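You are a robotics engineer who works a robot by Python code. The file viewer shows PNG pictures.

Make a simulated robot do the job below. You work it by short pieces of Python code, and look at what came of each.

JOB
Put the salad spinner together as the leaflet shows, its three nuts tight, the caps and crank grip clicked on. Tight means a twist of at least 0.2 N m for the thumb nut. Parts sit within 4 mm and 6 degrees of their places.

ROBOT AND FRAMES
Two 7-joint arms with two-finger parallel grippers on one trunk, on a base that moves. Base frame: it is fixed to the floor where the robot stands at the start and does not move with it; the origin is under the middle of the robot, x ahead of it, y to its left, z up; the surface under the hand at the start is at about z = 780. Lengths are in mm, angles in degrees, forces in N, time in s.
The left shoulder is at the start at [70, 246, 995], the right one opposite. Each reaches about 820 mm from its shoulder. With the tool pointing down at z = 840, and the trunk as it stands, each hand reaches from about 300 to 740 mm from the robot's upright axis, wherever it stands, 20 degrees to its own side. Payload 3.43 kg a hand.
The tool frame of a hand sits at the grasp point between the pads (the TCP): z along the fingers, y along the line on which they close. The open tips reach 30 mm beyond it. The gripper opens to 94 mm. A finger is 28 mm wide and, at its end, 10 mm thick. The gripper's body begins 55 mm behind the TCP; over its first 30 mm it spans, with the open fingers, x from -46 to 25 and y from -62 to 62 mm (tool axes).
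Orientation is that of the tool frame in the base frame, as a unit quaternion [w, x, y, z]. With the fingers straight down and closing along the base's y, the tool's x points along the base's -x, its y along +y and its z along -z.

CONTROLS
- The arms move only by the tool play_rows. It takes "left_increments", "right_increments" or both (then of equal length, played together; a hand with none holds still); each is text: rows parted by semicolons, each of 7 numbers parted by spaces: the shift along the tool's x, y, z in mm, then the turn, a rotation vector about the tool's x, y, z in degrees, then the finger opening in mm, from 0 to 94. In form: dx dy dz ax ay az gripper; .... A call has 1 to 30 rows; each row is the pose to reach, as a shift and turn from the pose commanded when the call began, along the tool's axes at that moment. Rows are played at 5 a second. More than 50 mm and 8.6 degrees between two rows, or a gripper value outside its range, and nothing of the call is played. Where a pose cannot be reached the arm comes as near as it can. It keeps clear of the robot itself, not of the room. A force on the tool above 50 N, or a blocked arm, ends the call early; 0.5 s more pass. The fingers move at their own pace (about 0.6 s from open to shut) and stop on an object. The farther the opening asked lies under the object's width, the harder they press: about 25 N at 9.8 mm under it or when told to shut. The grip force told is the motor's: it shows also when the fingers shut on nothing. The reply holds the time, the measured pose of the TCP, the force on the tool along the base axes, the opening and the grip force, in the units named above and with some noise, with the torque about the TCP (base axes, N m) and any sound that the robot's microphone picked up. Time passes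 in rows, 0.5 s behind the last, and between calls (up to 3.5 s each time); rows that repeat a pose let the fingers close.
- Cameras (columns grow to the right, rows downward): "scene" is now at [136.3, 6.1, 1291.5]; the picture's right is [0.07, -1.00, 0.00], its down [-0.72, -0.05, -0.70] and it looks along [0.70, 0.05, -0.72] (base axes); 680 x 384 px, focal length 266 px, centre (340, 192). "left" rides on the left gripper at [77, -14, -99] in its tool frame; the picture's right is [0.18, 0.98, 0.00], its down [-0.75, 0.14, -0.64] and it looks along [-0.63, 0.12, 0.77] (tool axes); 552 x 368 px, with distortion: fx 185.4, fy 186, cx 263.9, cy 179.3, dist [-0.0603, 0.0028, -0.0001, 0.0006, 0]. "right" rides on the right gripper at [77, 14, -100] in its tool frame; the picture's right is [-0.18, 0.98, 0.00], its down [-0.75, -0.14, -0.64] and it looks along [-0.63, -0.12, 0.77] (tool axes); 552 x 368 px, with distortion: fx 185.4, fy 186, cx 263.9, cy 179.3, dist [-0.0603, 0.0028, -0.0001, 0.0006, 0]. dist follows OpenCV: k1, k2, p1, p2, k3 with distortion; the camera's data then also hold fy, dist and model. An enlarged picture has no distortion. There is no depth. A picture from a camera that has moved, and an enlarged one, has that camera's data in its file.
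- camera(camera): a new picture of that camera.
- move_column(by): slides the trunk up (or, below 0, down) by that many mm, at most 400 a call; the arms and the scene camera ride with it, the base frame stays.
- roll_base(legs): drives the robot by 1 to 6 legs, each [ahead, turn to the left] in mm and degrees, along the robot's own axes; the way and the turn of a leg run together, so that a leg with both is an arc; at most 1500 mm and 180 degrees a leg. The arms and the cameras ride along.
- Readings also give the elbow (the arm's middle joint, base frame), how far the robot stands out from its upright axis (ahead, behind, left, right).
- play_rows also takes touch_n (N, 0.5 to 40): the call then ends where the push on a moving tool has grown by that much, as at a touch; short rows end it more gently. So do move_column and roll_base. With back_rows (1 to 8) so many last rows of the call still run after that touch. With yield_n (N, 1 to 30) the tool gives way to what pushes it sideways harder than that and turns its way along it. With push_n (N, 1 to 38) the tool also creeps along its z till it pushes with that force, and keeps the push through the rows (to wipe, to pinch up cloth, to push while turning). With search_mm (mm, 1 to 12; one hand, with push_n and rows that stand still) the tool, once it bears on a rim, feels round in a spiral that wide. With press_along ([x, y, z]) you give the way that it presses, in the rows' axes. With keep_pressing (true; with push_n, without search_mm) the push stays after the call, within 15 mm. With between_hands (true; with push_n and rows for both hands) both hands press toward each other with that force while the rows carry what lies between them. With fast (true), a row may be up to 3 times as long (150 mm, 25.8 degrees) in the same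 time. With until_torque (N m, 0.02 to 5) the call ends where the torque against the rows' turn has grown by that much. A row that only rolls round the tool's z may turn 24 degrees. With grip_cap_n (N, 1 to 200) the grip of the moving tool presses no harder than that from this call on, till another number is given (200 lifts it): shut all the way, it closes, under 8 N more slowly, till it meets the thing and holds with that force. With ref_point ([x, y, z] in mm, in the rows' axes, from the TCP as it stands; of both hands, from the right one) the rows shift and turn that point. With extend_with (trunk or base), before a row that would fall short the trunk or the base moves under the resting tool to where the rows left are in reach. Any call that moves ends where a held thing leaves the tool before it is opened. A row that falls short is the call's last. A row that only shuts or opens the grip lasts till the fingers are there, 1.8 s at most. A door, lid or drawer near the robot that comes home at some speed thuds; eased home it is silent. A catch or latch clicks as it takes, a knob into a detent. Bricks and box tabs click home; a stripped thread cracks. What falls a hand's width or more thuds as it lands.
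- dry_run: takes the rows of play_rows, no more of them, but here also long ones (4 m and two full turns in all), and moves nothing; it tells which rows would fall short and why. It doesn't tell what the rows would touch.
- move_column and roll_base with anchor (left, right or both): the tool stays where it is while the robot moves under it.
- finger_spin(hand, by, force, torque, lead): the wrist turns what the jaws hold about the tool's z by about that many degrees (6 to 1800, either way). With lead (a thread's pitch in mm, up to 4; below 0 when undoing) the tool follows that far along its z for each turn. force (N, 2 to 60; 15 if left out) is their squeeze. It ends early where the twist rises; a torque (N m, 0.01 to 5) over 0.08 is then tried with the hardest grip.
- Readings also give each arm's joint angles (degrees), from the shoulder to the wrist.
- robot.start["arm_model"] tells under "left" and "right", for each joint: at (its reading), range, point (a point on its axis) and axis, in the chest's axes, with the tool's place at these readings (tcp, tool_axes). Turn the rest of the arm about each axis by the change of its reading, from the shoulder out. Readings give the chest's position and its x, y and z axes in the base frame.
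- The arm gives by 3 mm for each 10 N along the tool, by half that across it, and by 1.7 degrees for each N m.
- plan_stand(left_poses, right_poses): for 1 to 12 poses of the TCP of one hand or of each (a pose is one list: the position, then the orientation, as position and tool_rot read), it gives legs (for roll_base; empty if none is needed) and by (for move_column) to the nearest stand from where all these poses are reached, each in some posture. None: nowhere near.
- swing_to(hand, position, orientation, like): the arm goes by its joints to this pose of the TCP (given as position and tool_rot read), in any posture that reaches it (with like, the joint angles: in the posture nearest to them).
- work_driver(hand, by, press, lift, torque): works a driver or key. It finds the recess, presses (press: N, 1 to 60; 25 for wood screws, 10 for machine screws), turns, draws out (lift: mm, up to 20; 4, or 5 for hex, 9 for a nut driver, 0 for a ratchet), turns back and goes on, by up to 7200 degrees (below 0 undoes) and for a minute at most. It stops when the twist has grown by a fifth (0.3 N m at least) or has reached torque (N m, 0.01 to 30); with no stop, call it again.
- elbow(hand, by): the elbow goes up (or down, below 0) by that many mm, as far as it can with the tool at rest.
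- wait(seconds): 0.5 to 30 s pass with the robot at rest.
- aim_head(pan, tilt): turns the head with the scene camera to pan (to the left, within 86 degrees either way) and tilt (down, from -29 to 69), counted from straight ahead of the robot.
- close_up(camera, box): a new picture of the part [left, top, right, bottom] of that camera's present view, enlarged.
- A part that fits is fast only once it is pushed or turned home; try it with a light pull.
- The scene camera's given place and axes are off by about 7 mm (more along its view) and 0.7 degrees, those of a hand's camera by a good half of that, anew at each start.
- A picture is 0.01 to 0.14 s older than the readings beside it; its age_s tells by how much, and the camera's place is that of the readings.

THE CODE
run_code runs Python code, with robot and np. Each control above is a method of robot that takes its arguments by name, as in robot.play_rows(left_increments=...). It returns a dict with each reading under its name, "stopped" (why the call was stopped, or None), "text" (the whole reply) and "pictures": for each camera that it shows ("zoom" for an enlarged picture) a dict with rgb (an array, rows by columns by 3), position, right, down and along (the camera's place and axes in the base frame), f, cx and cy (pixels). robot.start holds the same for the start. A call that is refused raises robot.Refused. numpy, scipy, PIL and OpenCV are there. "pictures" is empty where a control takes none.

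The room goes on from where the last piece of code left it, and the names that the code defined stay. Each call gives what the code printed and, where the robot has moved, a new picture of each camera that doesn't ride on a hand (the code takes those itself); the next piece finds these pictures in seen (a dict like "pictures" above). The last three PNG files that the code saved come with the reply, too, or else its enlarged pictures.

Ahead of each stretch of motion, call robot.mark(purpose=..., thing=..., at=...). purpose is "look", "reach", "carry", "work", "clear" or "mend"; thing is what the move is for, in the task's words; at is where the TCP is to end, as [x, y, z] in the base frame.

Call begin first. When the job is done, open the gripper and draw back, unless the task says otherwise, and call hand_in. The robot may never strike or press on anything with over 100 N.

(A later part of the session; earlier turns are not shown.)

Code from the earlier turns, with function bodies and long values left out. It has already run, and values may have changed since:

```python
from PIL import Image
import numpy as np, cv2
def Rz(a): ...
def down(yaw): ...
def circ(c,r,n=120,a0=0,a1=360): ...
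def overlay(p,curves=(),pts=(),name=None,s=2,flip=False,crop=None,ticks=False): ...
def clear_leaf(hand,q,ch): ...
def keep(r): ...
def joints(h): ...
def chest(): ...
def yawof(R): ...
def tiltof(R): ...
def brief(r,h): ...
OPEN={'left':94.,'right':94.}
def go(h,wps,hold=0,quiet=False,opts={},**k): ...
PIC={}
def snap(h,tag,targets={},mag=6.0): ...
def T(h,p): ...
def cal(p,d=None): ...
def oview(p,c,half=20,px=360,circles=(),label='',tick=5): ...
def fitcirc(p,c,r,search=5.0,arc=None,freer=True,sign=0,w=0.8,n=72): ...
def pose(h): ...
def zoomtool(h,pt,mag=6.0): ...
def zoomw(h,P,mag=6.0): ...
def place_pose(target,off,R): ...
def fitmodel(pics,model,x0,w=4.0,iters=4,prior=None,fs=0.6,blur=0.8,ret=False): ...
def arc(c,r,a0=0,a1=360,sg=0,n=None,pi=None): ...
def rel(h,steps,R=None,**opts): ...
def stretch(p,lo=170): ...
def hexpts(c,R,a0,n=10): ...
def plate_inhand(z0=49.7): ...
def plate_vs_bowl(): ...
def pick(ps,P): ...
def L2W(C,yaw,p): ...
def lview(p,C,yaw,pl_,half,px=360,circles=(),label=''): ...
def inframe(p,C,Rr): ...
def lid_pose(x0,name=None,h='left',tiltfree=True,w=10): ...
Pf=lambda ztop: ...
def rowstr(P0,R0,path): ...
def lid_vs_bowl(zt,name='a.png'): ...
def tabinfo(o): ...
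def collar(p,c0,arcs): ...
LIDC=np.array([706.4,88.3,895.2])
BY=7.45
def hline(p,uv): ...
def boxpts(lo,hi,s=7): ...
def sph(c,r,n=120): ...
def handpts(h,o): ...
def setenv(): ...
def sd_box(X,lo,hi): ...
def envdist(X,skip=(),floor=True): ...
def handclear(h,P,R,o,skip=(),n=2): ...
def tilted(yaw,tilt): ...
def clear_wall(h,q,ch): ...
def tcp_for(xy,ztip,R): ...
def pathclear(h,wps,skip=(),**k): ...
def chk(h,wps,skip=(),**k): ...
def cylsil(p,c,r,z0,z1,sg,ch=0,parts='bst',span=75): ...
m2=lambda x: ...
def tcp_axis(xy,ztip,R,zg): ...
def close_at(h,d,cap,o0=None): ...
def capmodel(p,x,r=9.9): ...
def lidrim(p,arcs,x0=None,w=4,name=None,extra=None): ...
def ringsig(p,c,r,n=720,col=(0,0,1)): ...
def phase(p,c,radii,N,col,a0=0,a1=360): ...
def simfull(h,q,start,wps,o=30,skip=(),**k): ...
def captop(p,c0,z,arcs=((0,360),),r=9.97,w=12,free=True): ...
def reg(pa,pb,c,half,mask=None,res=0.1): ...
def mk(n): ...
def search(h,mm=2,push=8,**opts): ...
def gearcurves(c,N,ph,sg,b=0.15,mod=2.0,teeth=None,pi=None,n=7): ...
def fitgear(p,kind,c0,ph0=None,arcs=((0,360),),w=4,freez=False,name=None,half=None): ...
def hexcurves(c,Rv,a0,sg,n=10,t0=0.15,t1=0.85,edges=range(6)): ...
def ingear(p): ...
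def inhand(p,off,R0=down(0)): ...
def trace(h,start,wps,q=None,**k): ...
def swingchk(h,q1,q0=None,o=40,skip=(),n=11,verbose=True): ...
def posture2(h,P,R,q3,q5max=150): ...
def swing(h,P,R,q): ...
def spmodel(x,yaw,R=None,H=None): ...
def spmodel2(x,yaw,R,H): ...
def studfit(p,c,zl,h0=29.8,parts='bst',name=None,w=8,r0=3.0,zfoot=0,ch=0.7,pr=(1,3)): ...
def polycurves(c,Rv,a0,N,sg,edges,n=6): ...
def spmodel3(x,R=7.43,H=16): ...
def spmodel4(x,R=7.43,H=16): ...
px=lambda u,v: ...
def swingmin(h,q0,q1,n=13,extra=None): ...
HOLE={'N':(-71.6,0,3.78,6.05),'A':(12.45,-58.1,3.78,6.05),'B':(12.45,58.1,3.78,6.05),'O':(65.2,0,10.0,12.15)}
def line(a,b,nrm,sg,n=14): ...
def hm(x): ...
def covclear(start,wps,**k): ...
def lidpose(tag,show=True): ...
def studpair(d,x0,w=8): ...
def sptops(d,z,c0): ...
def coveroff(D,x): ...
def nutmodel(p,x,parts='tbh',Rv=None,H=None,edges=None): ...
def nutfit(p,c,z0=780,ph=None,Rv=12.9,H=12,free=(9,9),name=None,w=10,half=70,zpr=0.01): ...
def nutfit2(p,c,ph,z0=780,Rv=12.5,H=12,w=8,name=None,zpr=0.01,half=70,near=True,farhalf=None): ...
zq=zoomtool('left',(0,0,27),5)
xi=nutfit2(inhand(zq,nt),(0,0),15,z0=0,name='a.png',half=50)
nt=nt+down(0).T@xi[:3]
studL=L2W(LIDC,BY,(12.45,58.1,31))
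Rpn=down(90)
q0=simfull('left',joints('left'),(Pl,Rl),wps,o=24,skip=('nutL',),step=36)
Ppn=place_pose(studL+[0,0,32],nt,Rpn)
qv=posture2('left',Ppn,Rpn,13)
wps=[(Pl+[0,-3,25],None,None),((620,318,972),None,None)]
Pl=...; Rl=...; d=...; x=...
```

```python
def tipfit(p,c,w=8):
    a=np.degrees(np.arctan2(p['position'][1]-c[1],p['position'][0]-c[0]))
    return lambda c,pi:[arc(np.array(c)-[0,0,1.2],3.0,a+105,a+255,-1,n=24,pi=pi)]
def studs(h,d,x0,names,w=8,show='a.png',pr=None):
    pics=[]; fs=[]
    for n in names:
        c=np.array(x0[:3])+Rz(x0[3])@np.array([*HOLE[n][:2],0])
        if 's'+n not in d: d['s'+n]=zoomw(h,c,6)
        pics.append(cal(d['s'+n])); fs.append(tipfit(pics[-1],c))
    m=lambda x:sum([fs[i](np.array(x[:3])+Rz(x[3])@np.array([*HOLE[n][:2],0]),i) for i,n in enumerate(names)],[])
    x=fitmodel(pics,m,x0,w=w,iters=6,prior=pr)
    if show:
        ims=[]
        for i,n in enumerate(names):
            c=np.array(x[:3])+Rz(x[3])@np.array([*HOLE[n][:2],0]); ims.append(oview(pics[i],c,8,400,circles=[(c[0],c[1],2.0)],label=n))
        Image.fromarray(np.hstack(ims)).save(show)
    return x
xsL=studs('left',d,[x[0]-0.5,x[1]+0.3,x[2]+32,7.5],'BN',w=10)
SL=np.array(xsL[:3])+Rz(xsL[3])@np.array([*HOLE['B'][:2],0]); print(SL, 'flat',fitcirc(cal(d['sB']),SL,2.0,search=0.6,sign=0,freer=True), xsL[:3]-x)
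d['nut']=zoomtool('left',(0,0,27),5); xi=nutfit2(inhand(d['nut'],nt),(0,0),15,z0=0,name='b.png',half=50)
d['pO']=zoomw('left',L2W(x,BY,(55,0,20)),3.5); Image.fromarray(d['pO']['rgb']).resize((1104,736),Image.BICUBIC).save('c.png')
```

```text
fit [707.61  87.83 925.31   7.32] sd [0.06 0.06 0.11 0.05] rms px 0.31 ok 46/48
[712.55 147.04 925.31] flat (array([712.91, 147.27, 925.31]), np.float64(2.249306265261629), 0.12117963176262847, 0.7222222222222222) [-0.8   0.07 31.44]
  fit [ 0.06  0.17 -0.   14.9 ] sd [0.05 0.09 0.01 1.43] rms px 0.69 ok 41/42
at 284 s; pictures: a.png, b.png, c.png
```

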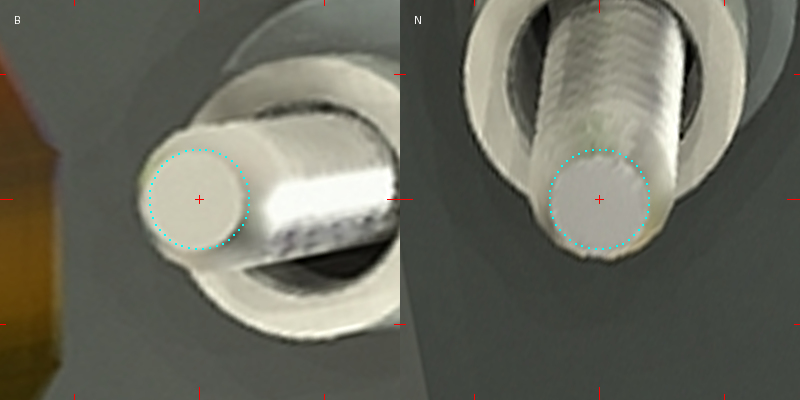

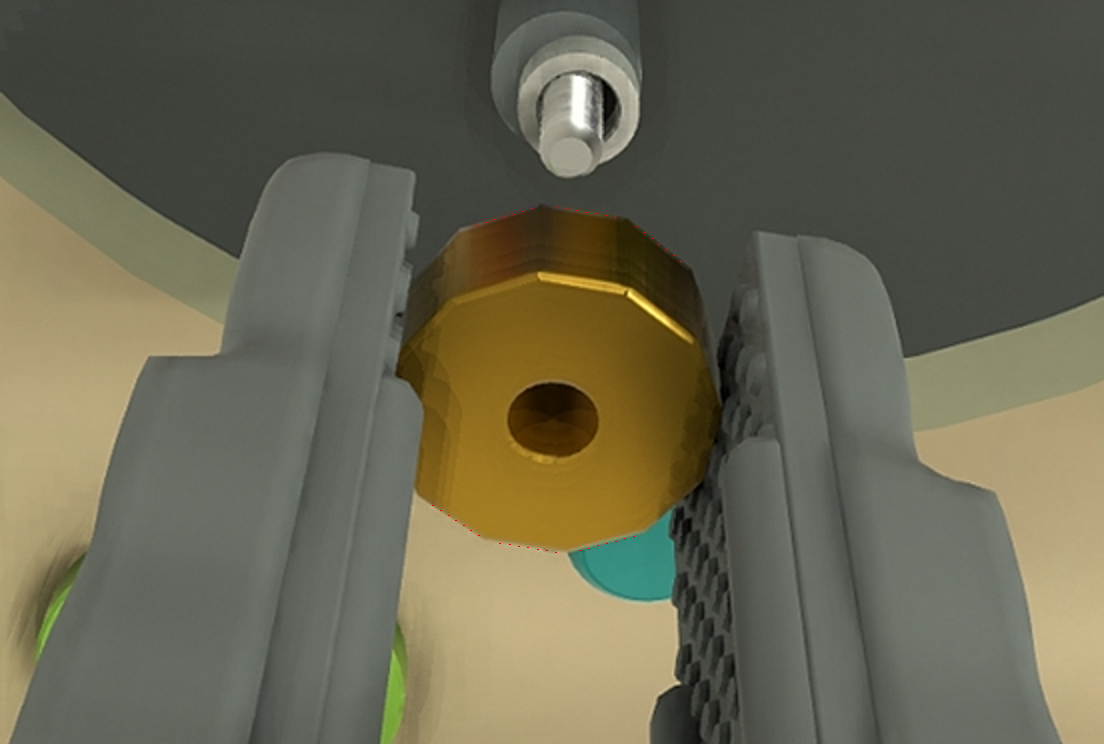

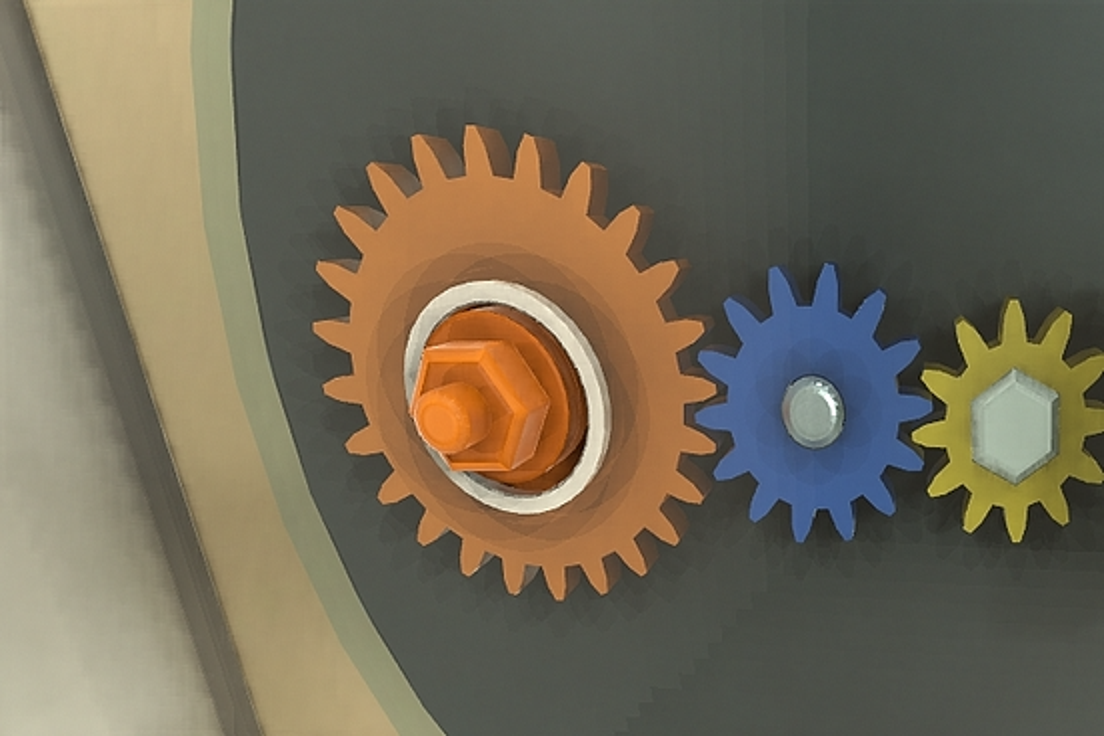

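```python
for p_ in (zq,d['nut']):
    gi=inhand(p_,nt)
    xh_=fitmodel(gi,lambda x:[arc((x[0],x[1],12),x[2],95,265,1),arc((x[0],x[1],11.6),x[2]-0.35,-70,70,1)],[0,0,3.6],w=8,iters=5)
    xo_=fitmodel(gi,lambda x:polycurves((x[0],x[1],11.5+x[3]),12.5,x[2],12,0,[10,11,0,1],n=7)+polycurves((x[0],x[1],11.5+x[3]),12.5,x[2],12,0,[4,5,6,7],n=7),[0,0,15,0],w=6,iters=5,prior=[9,9,9,0.01])
Image.fromarray(np.hstack([oview(inhand(p_,nt),(0,0,12),15,600,circles=[(0,0,3.6),(0,0,12.5)]) for p_ in (zq,d['nut'])])).save('a.png')
```

```text
fit [-0.29 -0.11  3.65] sd [0.04 0.05 0.03] rms px 0.56 ok 77/77
  fit [ 0.08  0.   14.81  0.  ] sd [0.03 0.06 1.1  0.01] rms px 0.33 ok 53/56
  fit [-0.36 -0.07  3.68] sd [0.03 0.05 0.03] rms px 0.46 ok 73/77
  fit [-0.07 -0.18 15.09 -0.  ] sd [0.05 0.1  1.55 0.01] rms px 0.70 ok 40/56
at 284 s; pictures: a.png
```

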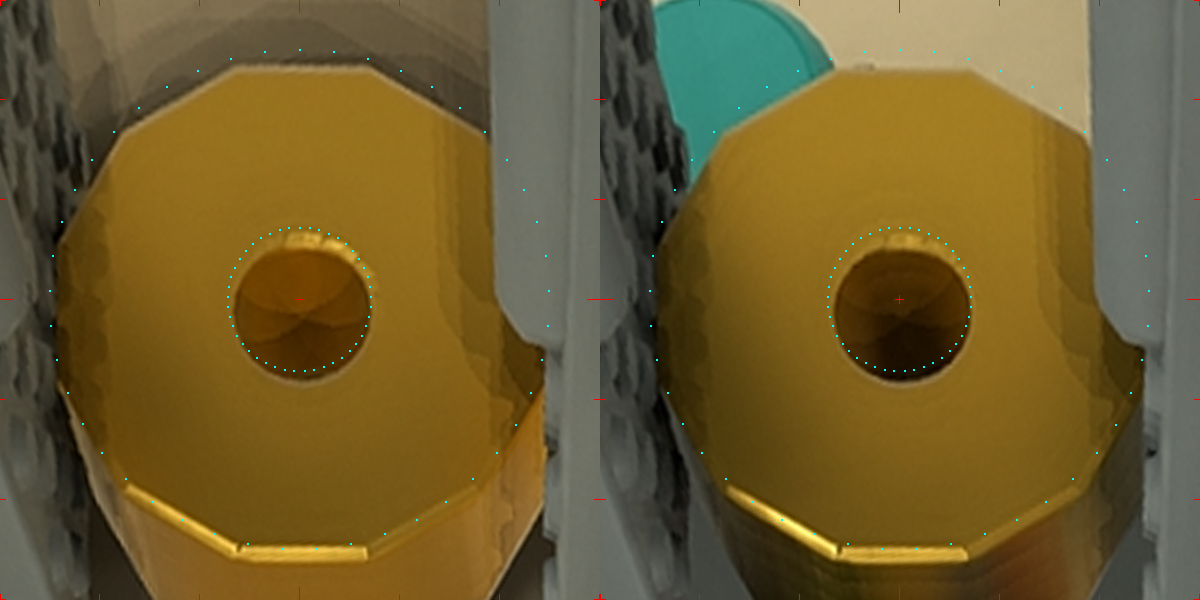

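```python
nt=np.array([-0.82,0.1,33.6]); SL=np.array([712.57,147.2,925.3]); refx=x.copy(); 
SN=np.array(xsL[:3])+Rz(xsL[3])@np.array([*HOLE['N'][:2],0])
cB0=fitcirc(cal(d['pO']),L2W(x,BY,(26.4,0,13.1)),4,search=2,sign=-1); print(cB0)
Pp=place_pose(SL+[0,0,2.5],nt,Rpn)
go('left',[(Pp,Rpn,None)],hold=1,step=14)
def recheck(h,tag,arcs):
    d=snap(h,tag); x=lidrim(cal(d['base']),arcs)
    d['pO']=zoomw(h,L2W(x,BY,(40,0,13)),5); cB=fitcirc(cal(d['pO']),L2W(x,BY,(26.4,0,13.1)),4,search=2,sign=-1); print(cB)
    return d,x,cB
d,x,cB=recheck('left','L29',[(-178,-130,1),(-45,45,1),(130,178,1)])
Pl,Rl=pose('left'); nb=Pl+Rl@nt; print('by rim',SL+x-refx-nb,'by post',SL+cB[0]-cB0[0]-nb,tiltof(Rl))
d['sN']=zoomw('left',SN+x-refx,6); f_=tipfit(cal(d['sN']),SN); xx=fitmodel(cal(d['sN']),lambda v:f_((v[0],v[1],SN[2]+x[2]-refx[2]),0),(SN+x-refx)[:2],w=8,iters=5); print('by stud',SL[:2]+xx-SN[:2]-nb[:2])
d['nut']=zoomtool('left',(0,0,30),5); Image.fromarray(d['nut']['rgb']).resize((1104,736),Image.BICUBIC).save('c.png')
```

```text
(array([734.44,  91.46, 906.97]), np.float64(3.952913750897076), 0.10562815053990834, 0.8194444444444444)
t=285.6 left P=[710.9 146.8 960.9] yaw=90.0 tilt=[-0.08 -0.24] open=23.5 grip=12.2 F=[-0.3, -0.5, -0.7] T=[0.02, 0.01, 0.02] q=[134.8, -5.6, 11.2, 103.9, 1.7, -36.0, 106.1] chestz=1240.9 stopped=None
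   >> left joints allow a turn about the tool's z of: [340.0, -60.0]
   >> stops so far: 1
   leaflet clearance (133, 'cam')
  fit [707.76  88.12 895.1 ] sd [0.14 0.37 0.19] rms px 0.13 ok 67/93
(array([733.87,  91.75, 908.2 ]), np.float64(3.9771639014868896), 0.07186495758534207, 0.9444444444444444)
by rim [ 0.9  -0.21 -1.64] by post [ 0.99 -0.28 -1.64] [-0.07 -0.1 ]
  fit [636.08  78.87] sd [0.04 0.04] rms px 0.33 ok 24/24
by stud [ 1.04 -0.4 ]
at 286 s; pictures: scene, c.png
```

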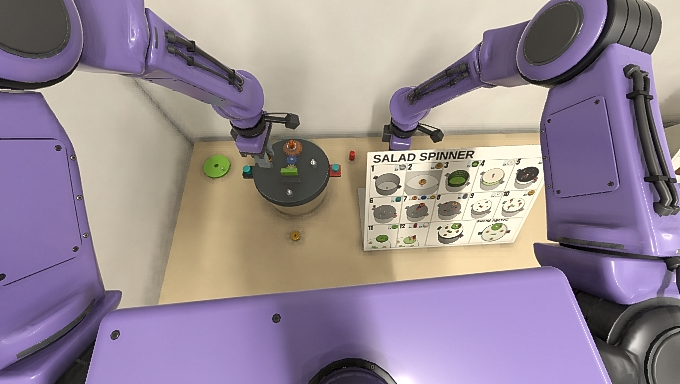

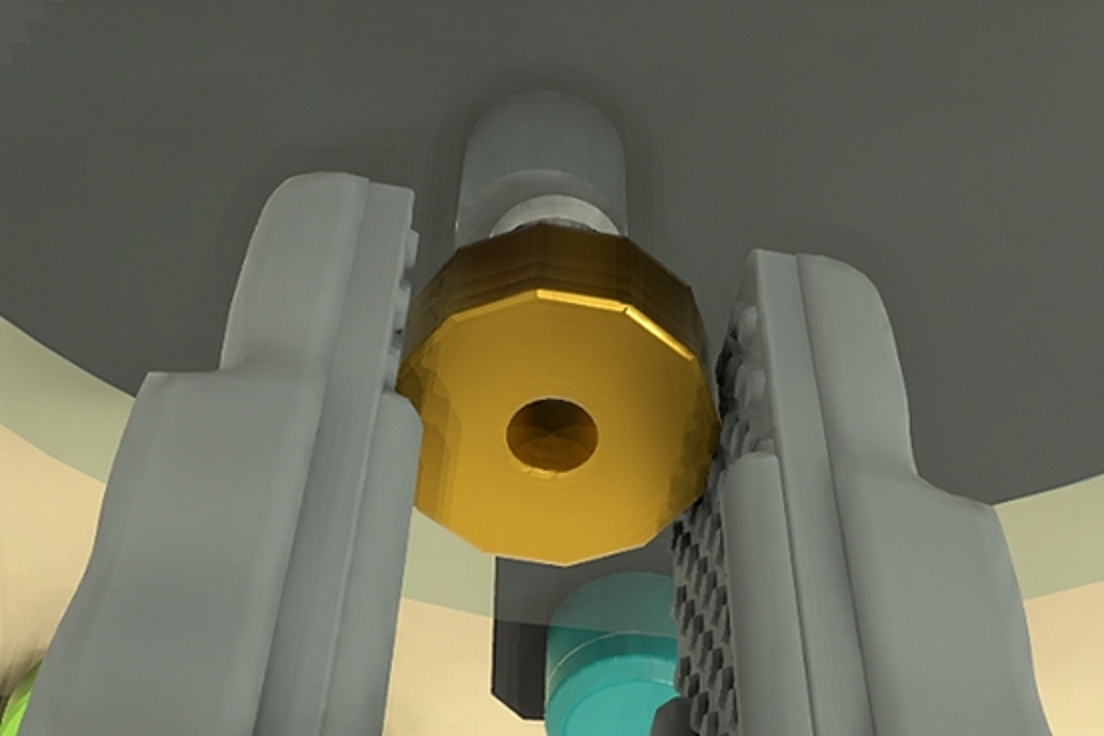

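```python
r=rel('left',[(0.9,-0.3,z) for z in (0,-0.4,-1.5,-3,-4.5,-6,-8,-10,-12)],touch_n=2.5)
d,x,cB=recheck('left','L30',[(-178,-130,1),(-45,45,1),(130,178,1)])
Pl,Rl=pose('left'); nb=Pl+Rl@nt; print('by rim',SL+x-refx-nb,'by post',SL+cB[0]-cB0[0]-nb,tiltof(Rl))
d['nut']=zoomtool('left',(0,0,30),5); Image.fromarray(d['nut']['rgb']).resize((1104,736),Image.BICUBIC).save('c.png')
```

```text
t=287.4 left P=[711.7 147.8 957.7] yaw=90.0 tilt=[-0.08 -0.24] open=23.5 grip=12.0 F=[0.0, -0.8, 0.5] T=[-0.04, 0.02, 0.02] q=[134.3, -5.7, 11.1, 103.6, 1.7, -35.7, 105.9] chestz=1240.9 stopped=stopped in row 7 (left hand): the force on the tool changed by as much as was asked; the commanded pose now lies on the row's line, as far along as the tool got
   >> left joints allow a turn about the tool's z of: [340.0, -60.0]
   >> stops so far: 1
   >> stopped in row 7 (left hand): the force on the tool changed by as much as was asked; the commanded pose now lies on the row's line, as far along as the tool got
  fit [706.94  87.65 894.82] sd [0.14 0.36 0.19] rms px 0.12 ok 67/93
(array([732.97,  91.43, 907.92]), np.float64(3.978052327404763), 0.030291990203746615, 0.9305555555555556)
by rim [-0.18 -1.08  1.51] by post [-0.17 -1.    1.51] [ 0.01 -0.19]
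at 287 s; pictures: scene, c.png
```

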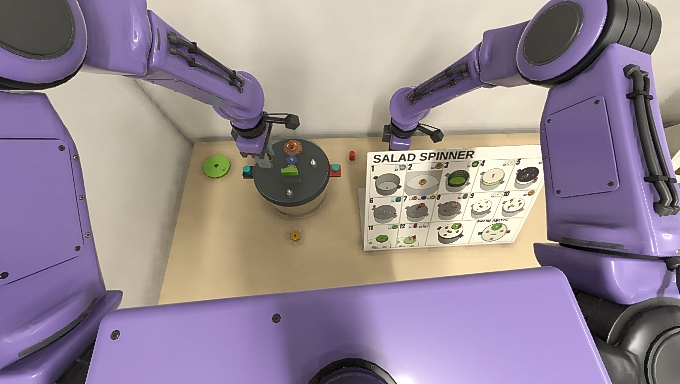

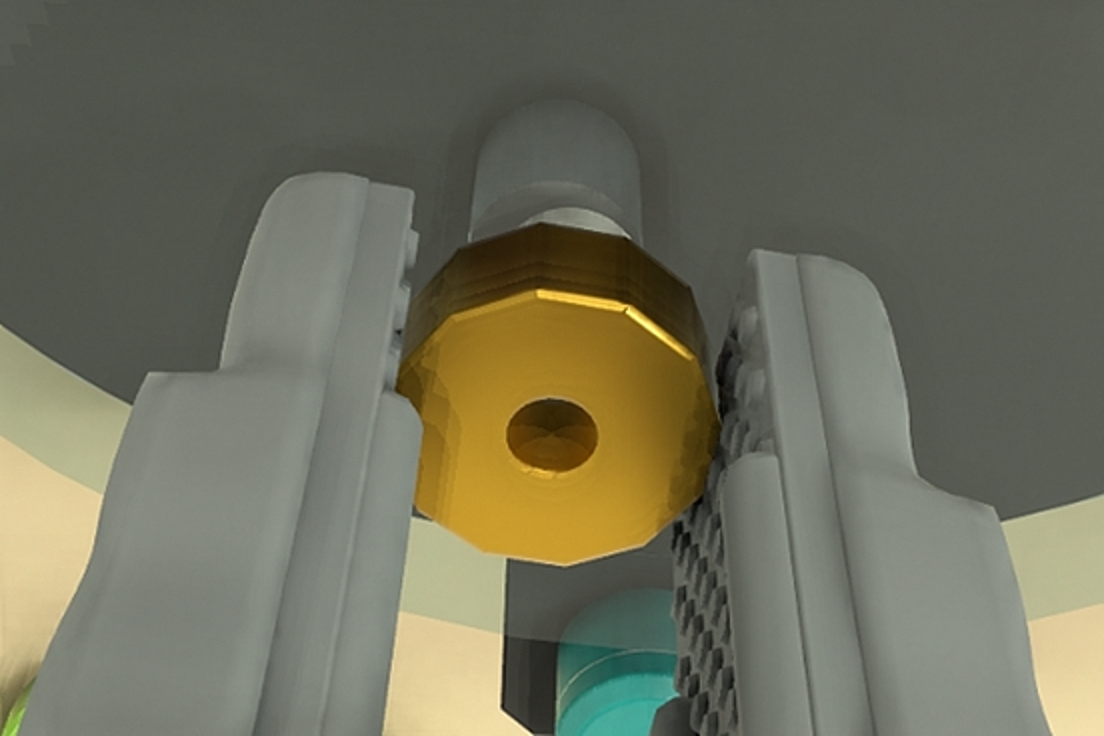

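```python
def roll(h,angles,o=None,**opts):
    o=OPEN[h] if o is None else o
    rows='; '.join(f'0 0 0 0 0 {a:.1f} {o}' for a in angles)
    r=keep(robot.play_rows(**{h+'_increments':rows},**opts)); OPEN[h]=o; brief(r,h); return r
ang=[0,0,10,28,50,72,94,116,138,160,174,180]
print(robot.dry_run(left_increments='; '.join(f'0 0 0 0 0 {a} 0' for a in ang))['text'])
robot.mark(purpose='work',thing='thumb nut',at=[float(v) for v in Pl])
r=roll('left',ang,push_n=4,yield_n=1.5,until_torque=0.1)
d=snap('left','L31'); x=lidrim(cal(d['base']),[(-178,-130,1),(-45,45,1),(130,178,1)],name='a.png')
d['nut']=zoomtool('left',(0,0,30),5); Image.fromarray(d['nut']['rgb']).resize((1104,736),Image.BICUBIC).save('c.png')
zs=zoomw('scene',studL); d['sc']=zs; Image.fromarray(zs['rgb']).resize((1360,768),Image.BICUBIC).save('b.png')
Pl,Rl=pose('left'); print(Pl+Rl@nt,Rz(BY).T@(Pl+Rl@nt-x))
```

```text
every row is in reach
t=290.3 left P=[711.7 145.6 952.5] yaw=-90.2 tilt=[ 0.16 -0.16] open=23.5 grip=11.7 F=[-1.3, -2.3, 1.3] T=[-0.02, 0.03, 0.04] q=[120.6, 24.1, 35.5, 103.5, -50.1, -55.5, -31.3] chestz=1241.4 stopped=None
   >> left joints allow a turn about the tool's z of: [160.0, -230.0]
   >> stops so far: 1
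  fit [705.7   88.66 894.06] sd [0.17 0.33 0.27] rms px 0.16 ok 82/93
[710.81 146.2  918.65] [12.53 56.39 24.59]
at 290 s; pictures: scene, a.png, c.png, b.png
```

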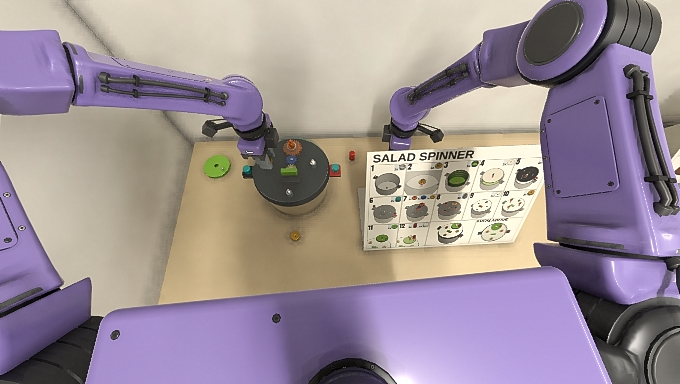

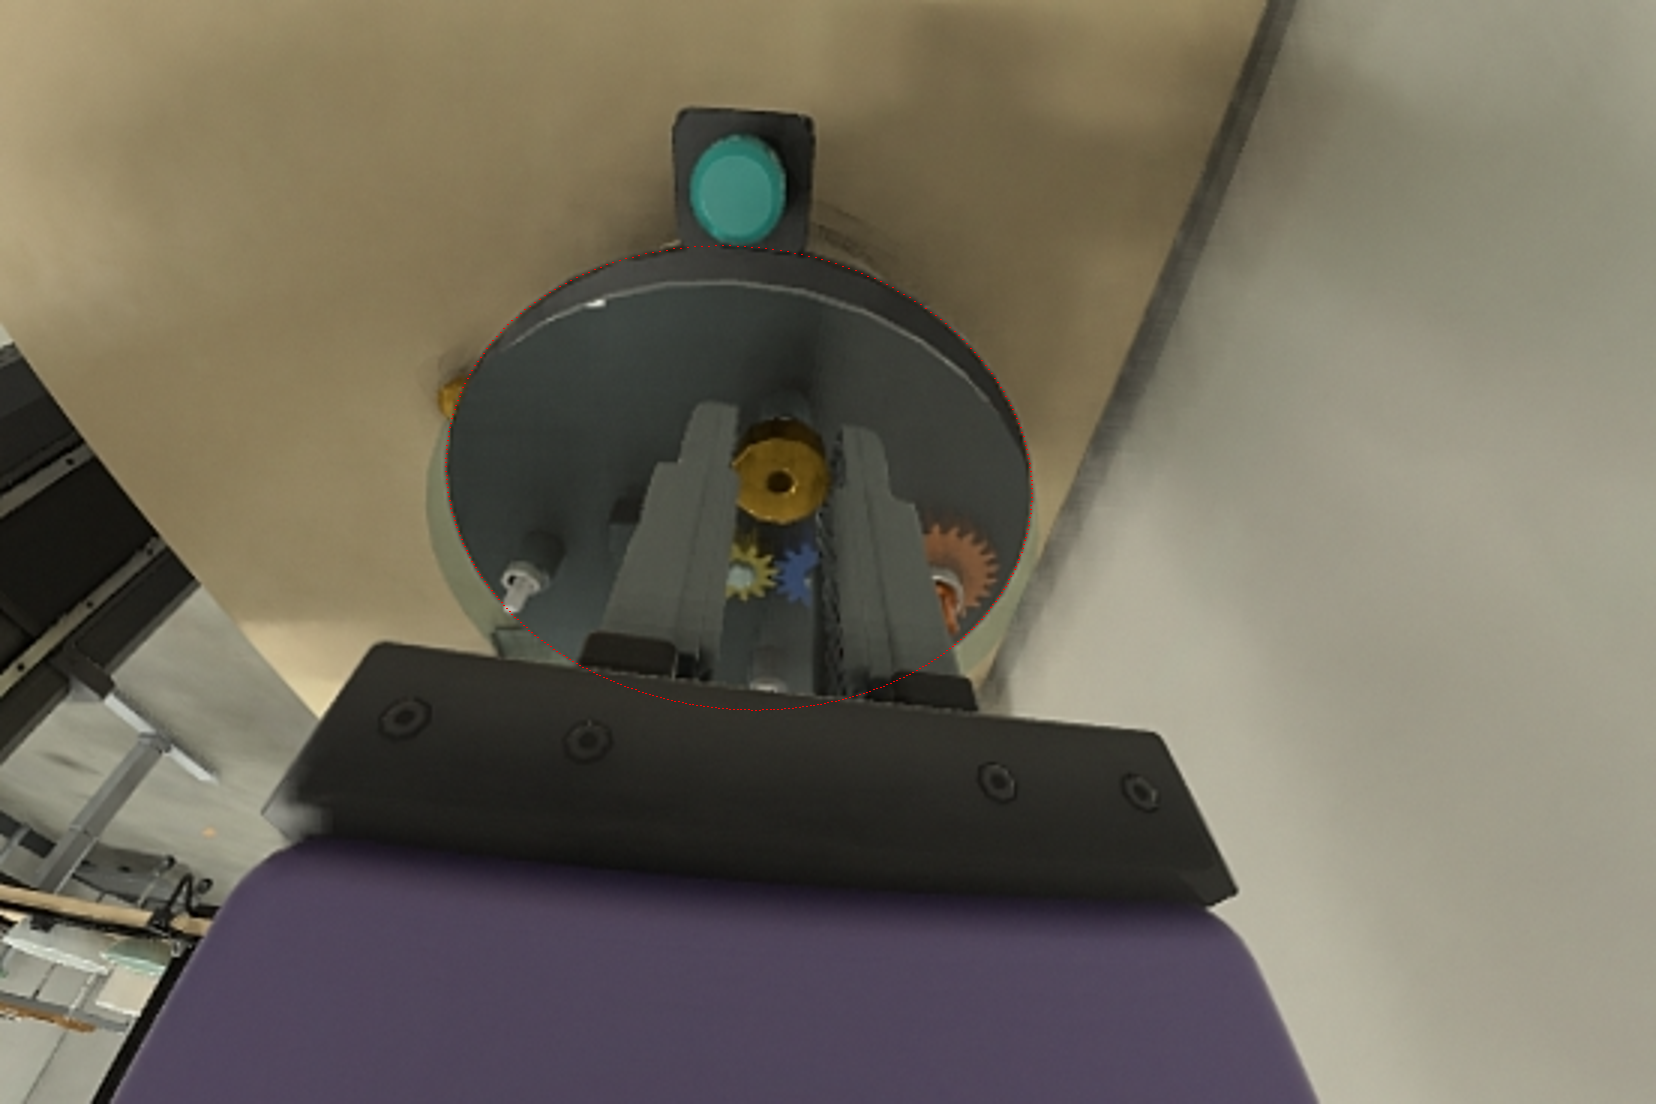

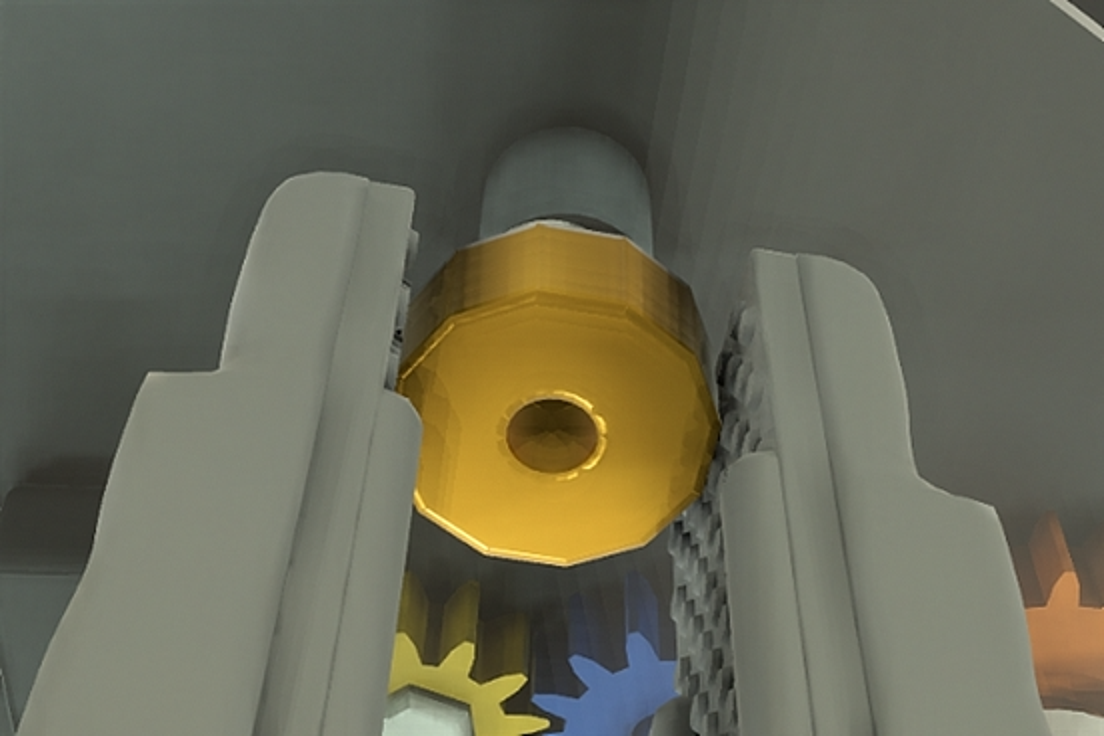

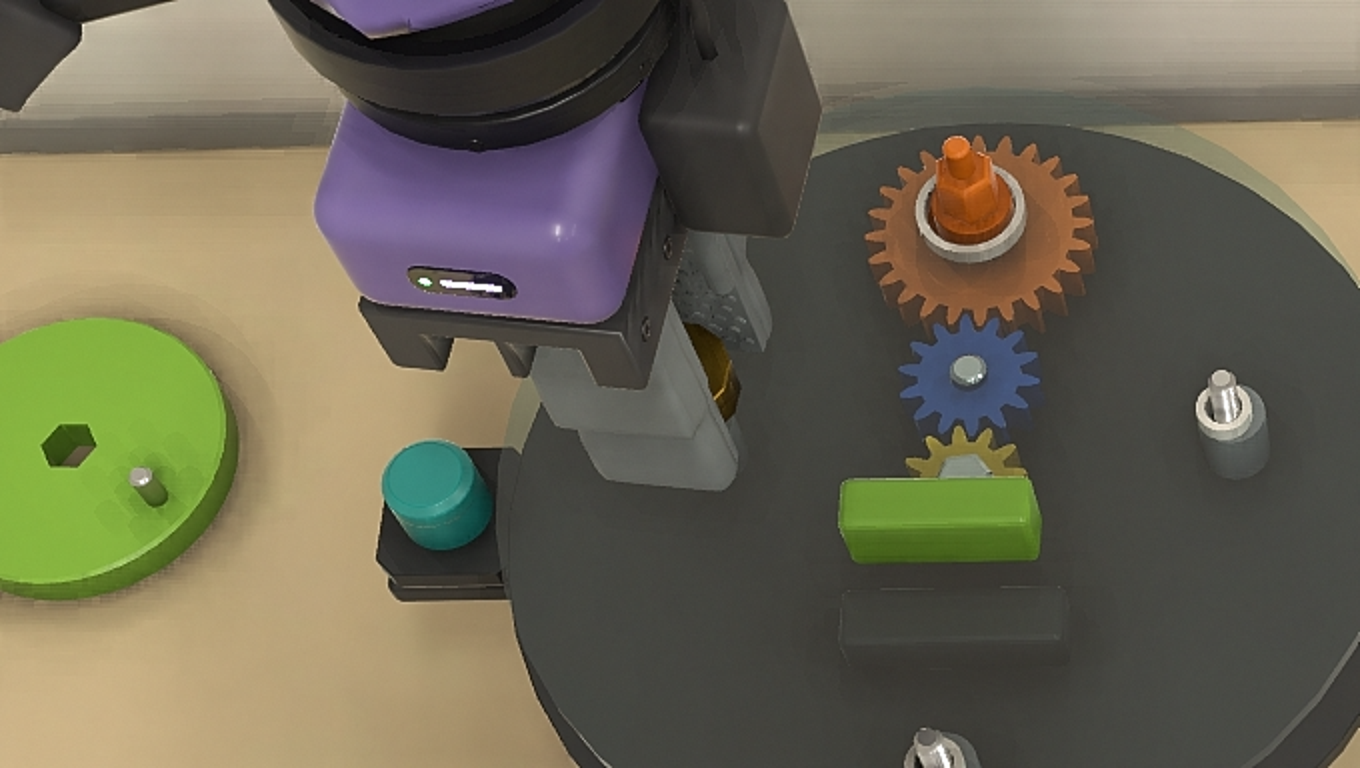

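```python
print('wall',clear_wall('left',joints('left'),chest()))
r=roll('left',[0,-12,-35,-58,-81,-104,-127,-150,-170,-180],o=32)
print('wall',clear_wall('left',joints('left'),chest()))
def nutlook(h,tag,arcs,zn,name='c.png'):
    """nut's hole centre in the tool frame, given the tool z of its bottom"""
    d=snap(h,tag); x=lidrim(cal(d['base']),arcs); d['nut']=zoomtool(h,(0,0,30),5)
    gi=inhand(d['nut'],(0,0,zn))
    xh_=fitmodel(gi,lambda x:[arc((x[0],x[1],12),3.66,95,265,1),arc((x[0],x[1],11.6),3.31,-70,70,1)],[0,0],w=22,iters=7)
    overlay(gi,[circ((xh_[0],xh_[1],12),3.66),circ((xh_[0],xh_[1],11.5),12.5)],name=name,s=2)
    P,R=pose(h); print('tcp in lid',Rz(BY).T@(P-x),'tilt',tiltof(R),'yaw',yawof(R)); return d,x,xh_
d,x,xh_=nutlook('left','L32',[(-178,-130,1),(-45,45,1),(130,178,1)],33.6)
zs=zoomw('scene',studL); d['sc']=zs; Image.fromarray(zs['rgb']).resize((1360,768),Image.BICUBIC).save('b.png')
```

```text
wall 73
t=292.8 left P=[712.5 147.  949.6] yaw=90.5 tilt=[-0.08  0.24] open=31.3 grip=0.0 F=[-0.2, -0.1, 0.3] T=[-0.02, -0.01, -0.02] q=[133.6, -9.3, 8.9, 103.0, 8.2, -34.6, 101.2] chestz=1240.3 stopped=None
   >> left joints allow a turn about the tool's z of: [340.0, -50.0]
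   >> stops so far: 1
wall 112
  fit [708.3   87.98 894.95] sd [0.14 0.36 0.18] rms px 0.13 ok 67/93
  fit [3.74 1.51] sd [0.04 0.05] rms px 0.66 ok 77/77
tcp in lid [12.74 57.37 55.88] tilt [0.1  0.19] yaw 90.42543135623379
at 293 s; pictures: scene, c.png, b.png
```

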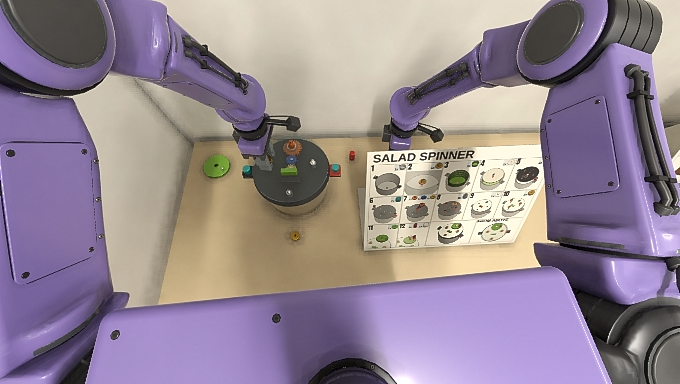

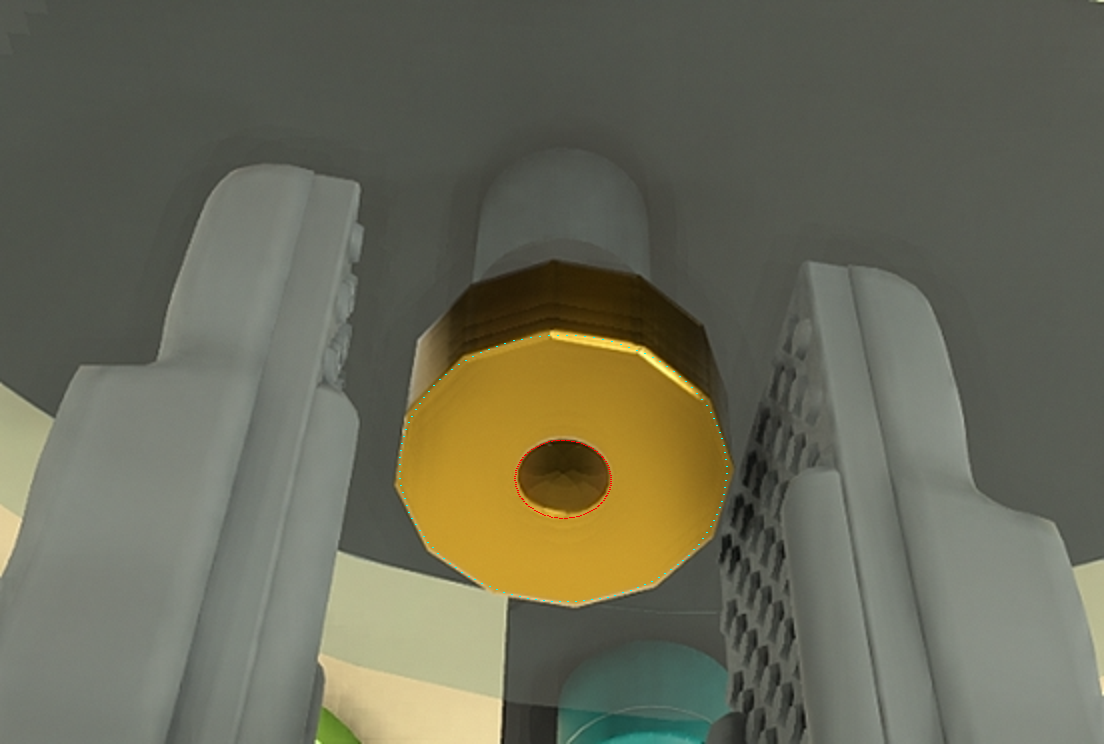

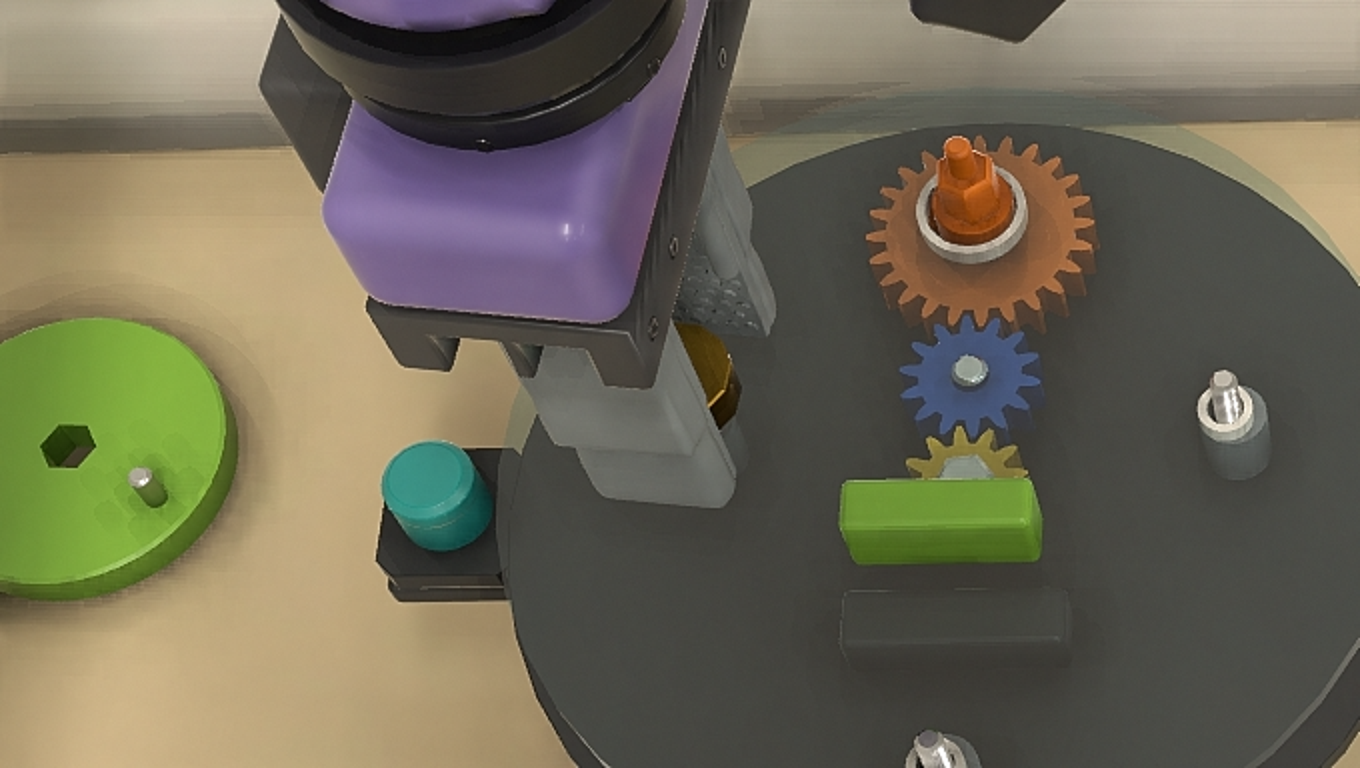

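```python
def nutfree(p,x0,ph=15,near=True,name=None,w=8,zpr=9):
    a=np.degrees(np.arctan2(p['position'][1]-x0[1],p['position'][0]-x0[0]))
    ang_=lambda k:abs((ph+30*k+15-a)%360-180)
    far=[k for k in range(12) if ang_(k)<100]; nr=[k for k in range(12) if ang_(k)>115]
    def m(x):
        out=polycurves((x[0],x[1],x[2]+11.5),x[4],x[3],12,0,far,n=7)
        if near: out+=polycurves((x[0],x[1],x[2]+0.3),x[4],x[3],12,0,nr,n=7)
        return out
    x=fitmodel(p,m,[*x0,ph,12.5],w=w,iters=6,prior=[99,99,zpr,99,0.001 if zpr>1 else 1])
    if name: overlay(p,[np.concatenate([v[0] for v in m(x)])],name=name,s=2)
    return x
print('calibration on the table'); nutfree(cal(PIC['L27']['nut']),(601.36,380,780),ph=14.9,zpr=0.01); nutfree(cal(PIC['R37']['nut']),(819.1,-188.1,780),ph=21.3,zpr=0.01)
xn=nutfree(inhand(d['nut'],(0,0,33.6)),(2.3,1.25,2.3),name='a.png')
print('nut bottom over the rim fit',55.88-33.6+xn[2])
```

```text
calibration on the table
  fit [601.3  380.25 780.    14.7   12.45] sd [0.04 0.04 0.01 1.05 0.03] rms px 0.51 ok 77/77
  fit [ 819.13 -188.12  780.     21.32   12.51] sd [0.04 0.03 0.01 0.89 0.02] rms px 0.28 ok 70/70
  fit [ 2.45  1.37  2.38 14.72 12.5 ] sd [0.15 0.05 0.22 1.08 0.  ] rms px 0.53 ok 69/77
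nut bottom over the rim fit 24.662479509377665
at 293 s; pictures: a.png
```

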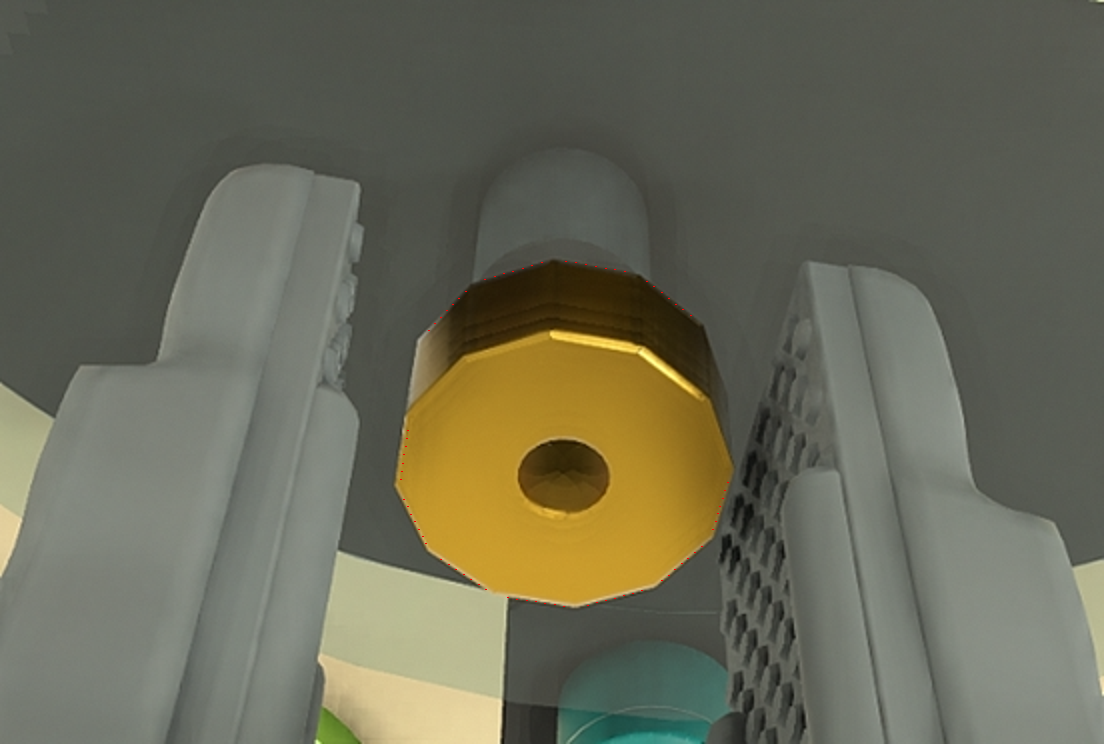

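```python
Pl,Rl=pose('left'); e=Rl@np.array([-1.1,1.3,-1.5])
rel('left',[tuple(e*0.6),tuple(e)])
def spin(h,by,force=10,torque=0.06,lead=1.0):
    r=keep(robot.finger_spin(hand=h,by=by,force=force,torque=torque,lead=lead)); brief(r,h); OPEN[h]=round(r[h+'_opening']); print('   wall',clear_wall(h,joints(h),chest()),'leaf',clear_leaf(h,joints(h),chest())); return r
r=spin('left',540)
def nutstate(h,tag,arcs=((-178,-130,1),(-45,45,1),(130,178,1)),x0=(1,0,0),ph=None):
    d=snap(h,tag); x=lidrim(cal(d['base']),arcs); d['nut']=zoomtool(h,(0,0,30),5); gi=inhand(d['nut'],(0,0,33.6))
    x1=nutfit(gi,x0[:2],z0=x0[2],Rv=12.5,H=12,free=(0.01,0.01))
    xn=nutfree(gi,(x1[0],x1[1],x0[2]),ph=x1[3],name='a.png',w=5)
    P,R=pose(h); nb=P+R@(np.array([0,0,33.6])+down(0).T@xn[:3]); print('tcp in lid',Rz(BY).T@(P-x),'nut bottom in lid',Rz(BY).T@(nb-x),'yaw',yawof(R),'lid',x); return d,x,xn
d,x,xn=nutstate('left','L33')
zs=zoomw('scene',studL); d['sc']=zs; Image.fromarray(zs['rgb']).resize((1360,768),Image.BICUBIC).save('b.png')
```

```text
t=293.3 left P=[711.1 147.7 951.2] yaw=90.2 tilt=[-0.08  0.08] open=31.3 grip=0.1 F=[-0.3, -0.1, 0.2] T=[0.01, 0.01, -0.03] q=[134.1, -9.1, 8.9, 103.5, 8.1, -34.7, 100.9] chestz=1240.3 stopped=None
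   >> left joints allow a turn about the tool's z of: [340.0, -50.0]
   >> stops so far: 1
t=321.2 left P=[711.  147.6 951.5] yaw=-90.5 tilt=[0.16 0.16] open=37.7 grip=0.1 F=[-0.1, 0.0, -1.0] T=[0.02, 0.02, 0.0] q=[129.2, 8.5, 21.2, 103.5, -29.2, -41.0, -49.6] chestz=1240.3 stopped=None
   >> left_mean force: [-0.01, 0.1, -0.08]
   >> right_mean force: [0.12, 0.06, -0.07]
   >> stops so far: 1
   >> fingers rolled: 540.0
   >> strokes: 4
   wall 115 leaf (196, 'flange')
  fit [706.15  87.51 893.86] sd [0.16 0.33 0.31] rms px 0.15 ok 70/93
  fit [ 1.81 -0.01  0.   15.27 12.51 12.  ] sd [0.04 0.05 0.01 1.06 0.02 0.01] rms px 0.37 ok 66/70
  fit [ 1.56 -0.05  0.4  14.82 12.5 ] sd [0.15 0.04 0.22 1.02 0.  ] rms px 0.49 ok 71/77
tcp in lid [12.83 58.   56.91] nut bottom in lid [12.69 56.57 23.69] yaw -90.36601622145653 lid [706.15  87.51 893.86]
at 321 s; pictures: scene, a.png, b.png
```

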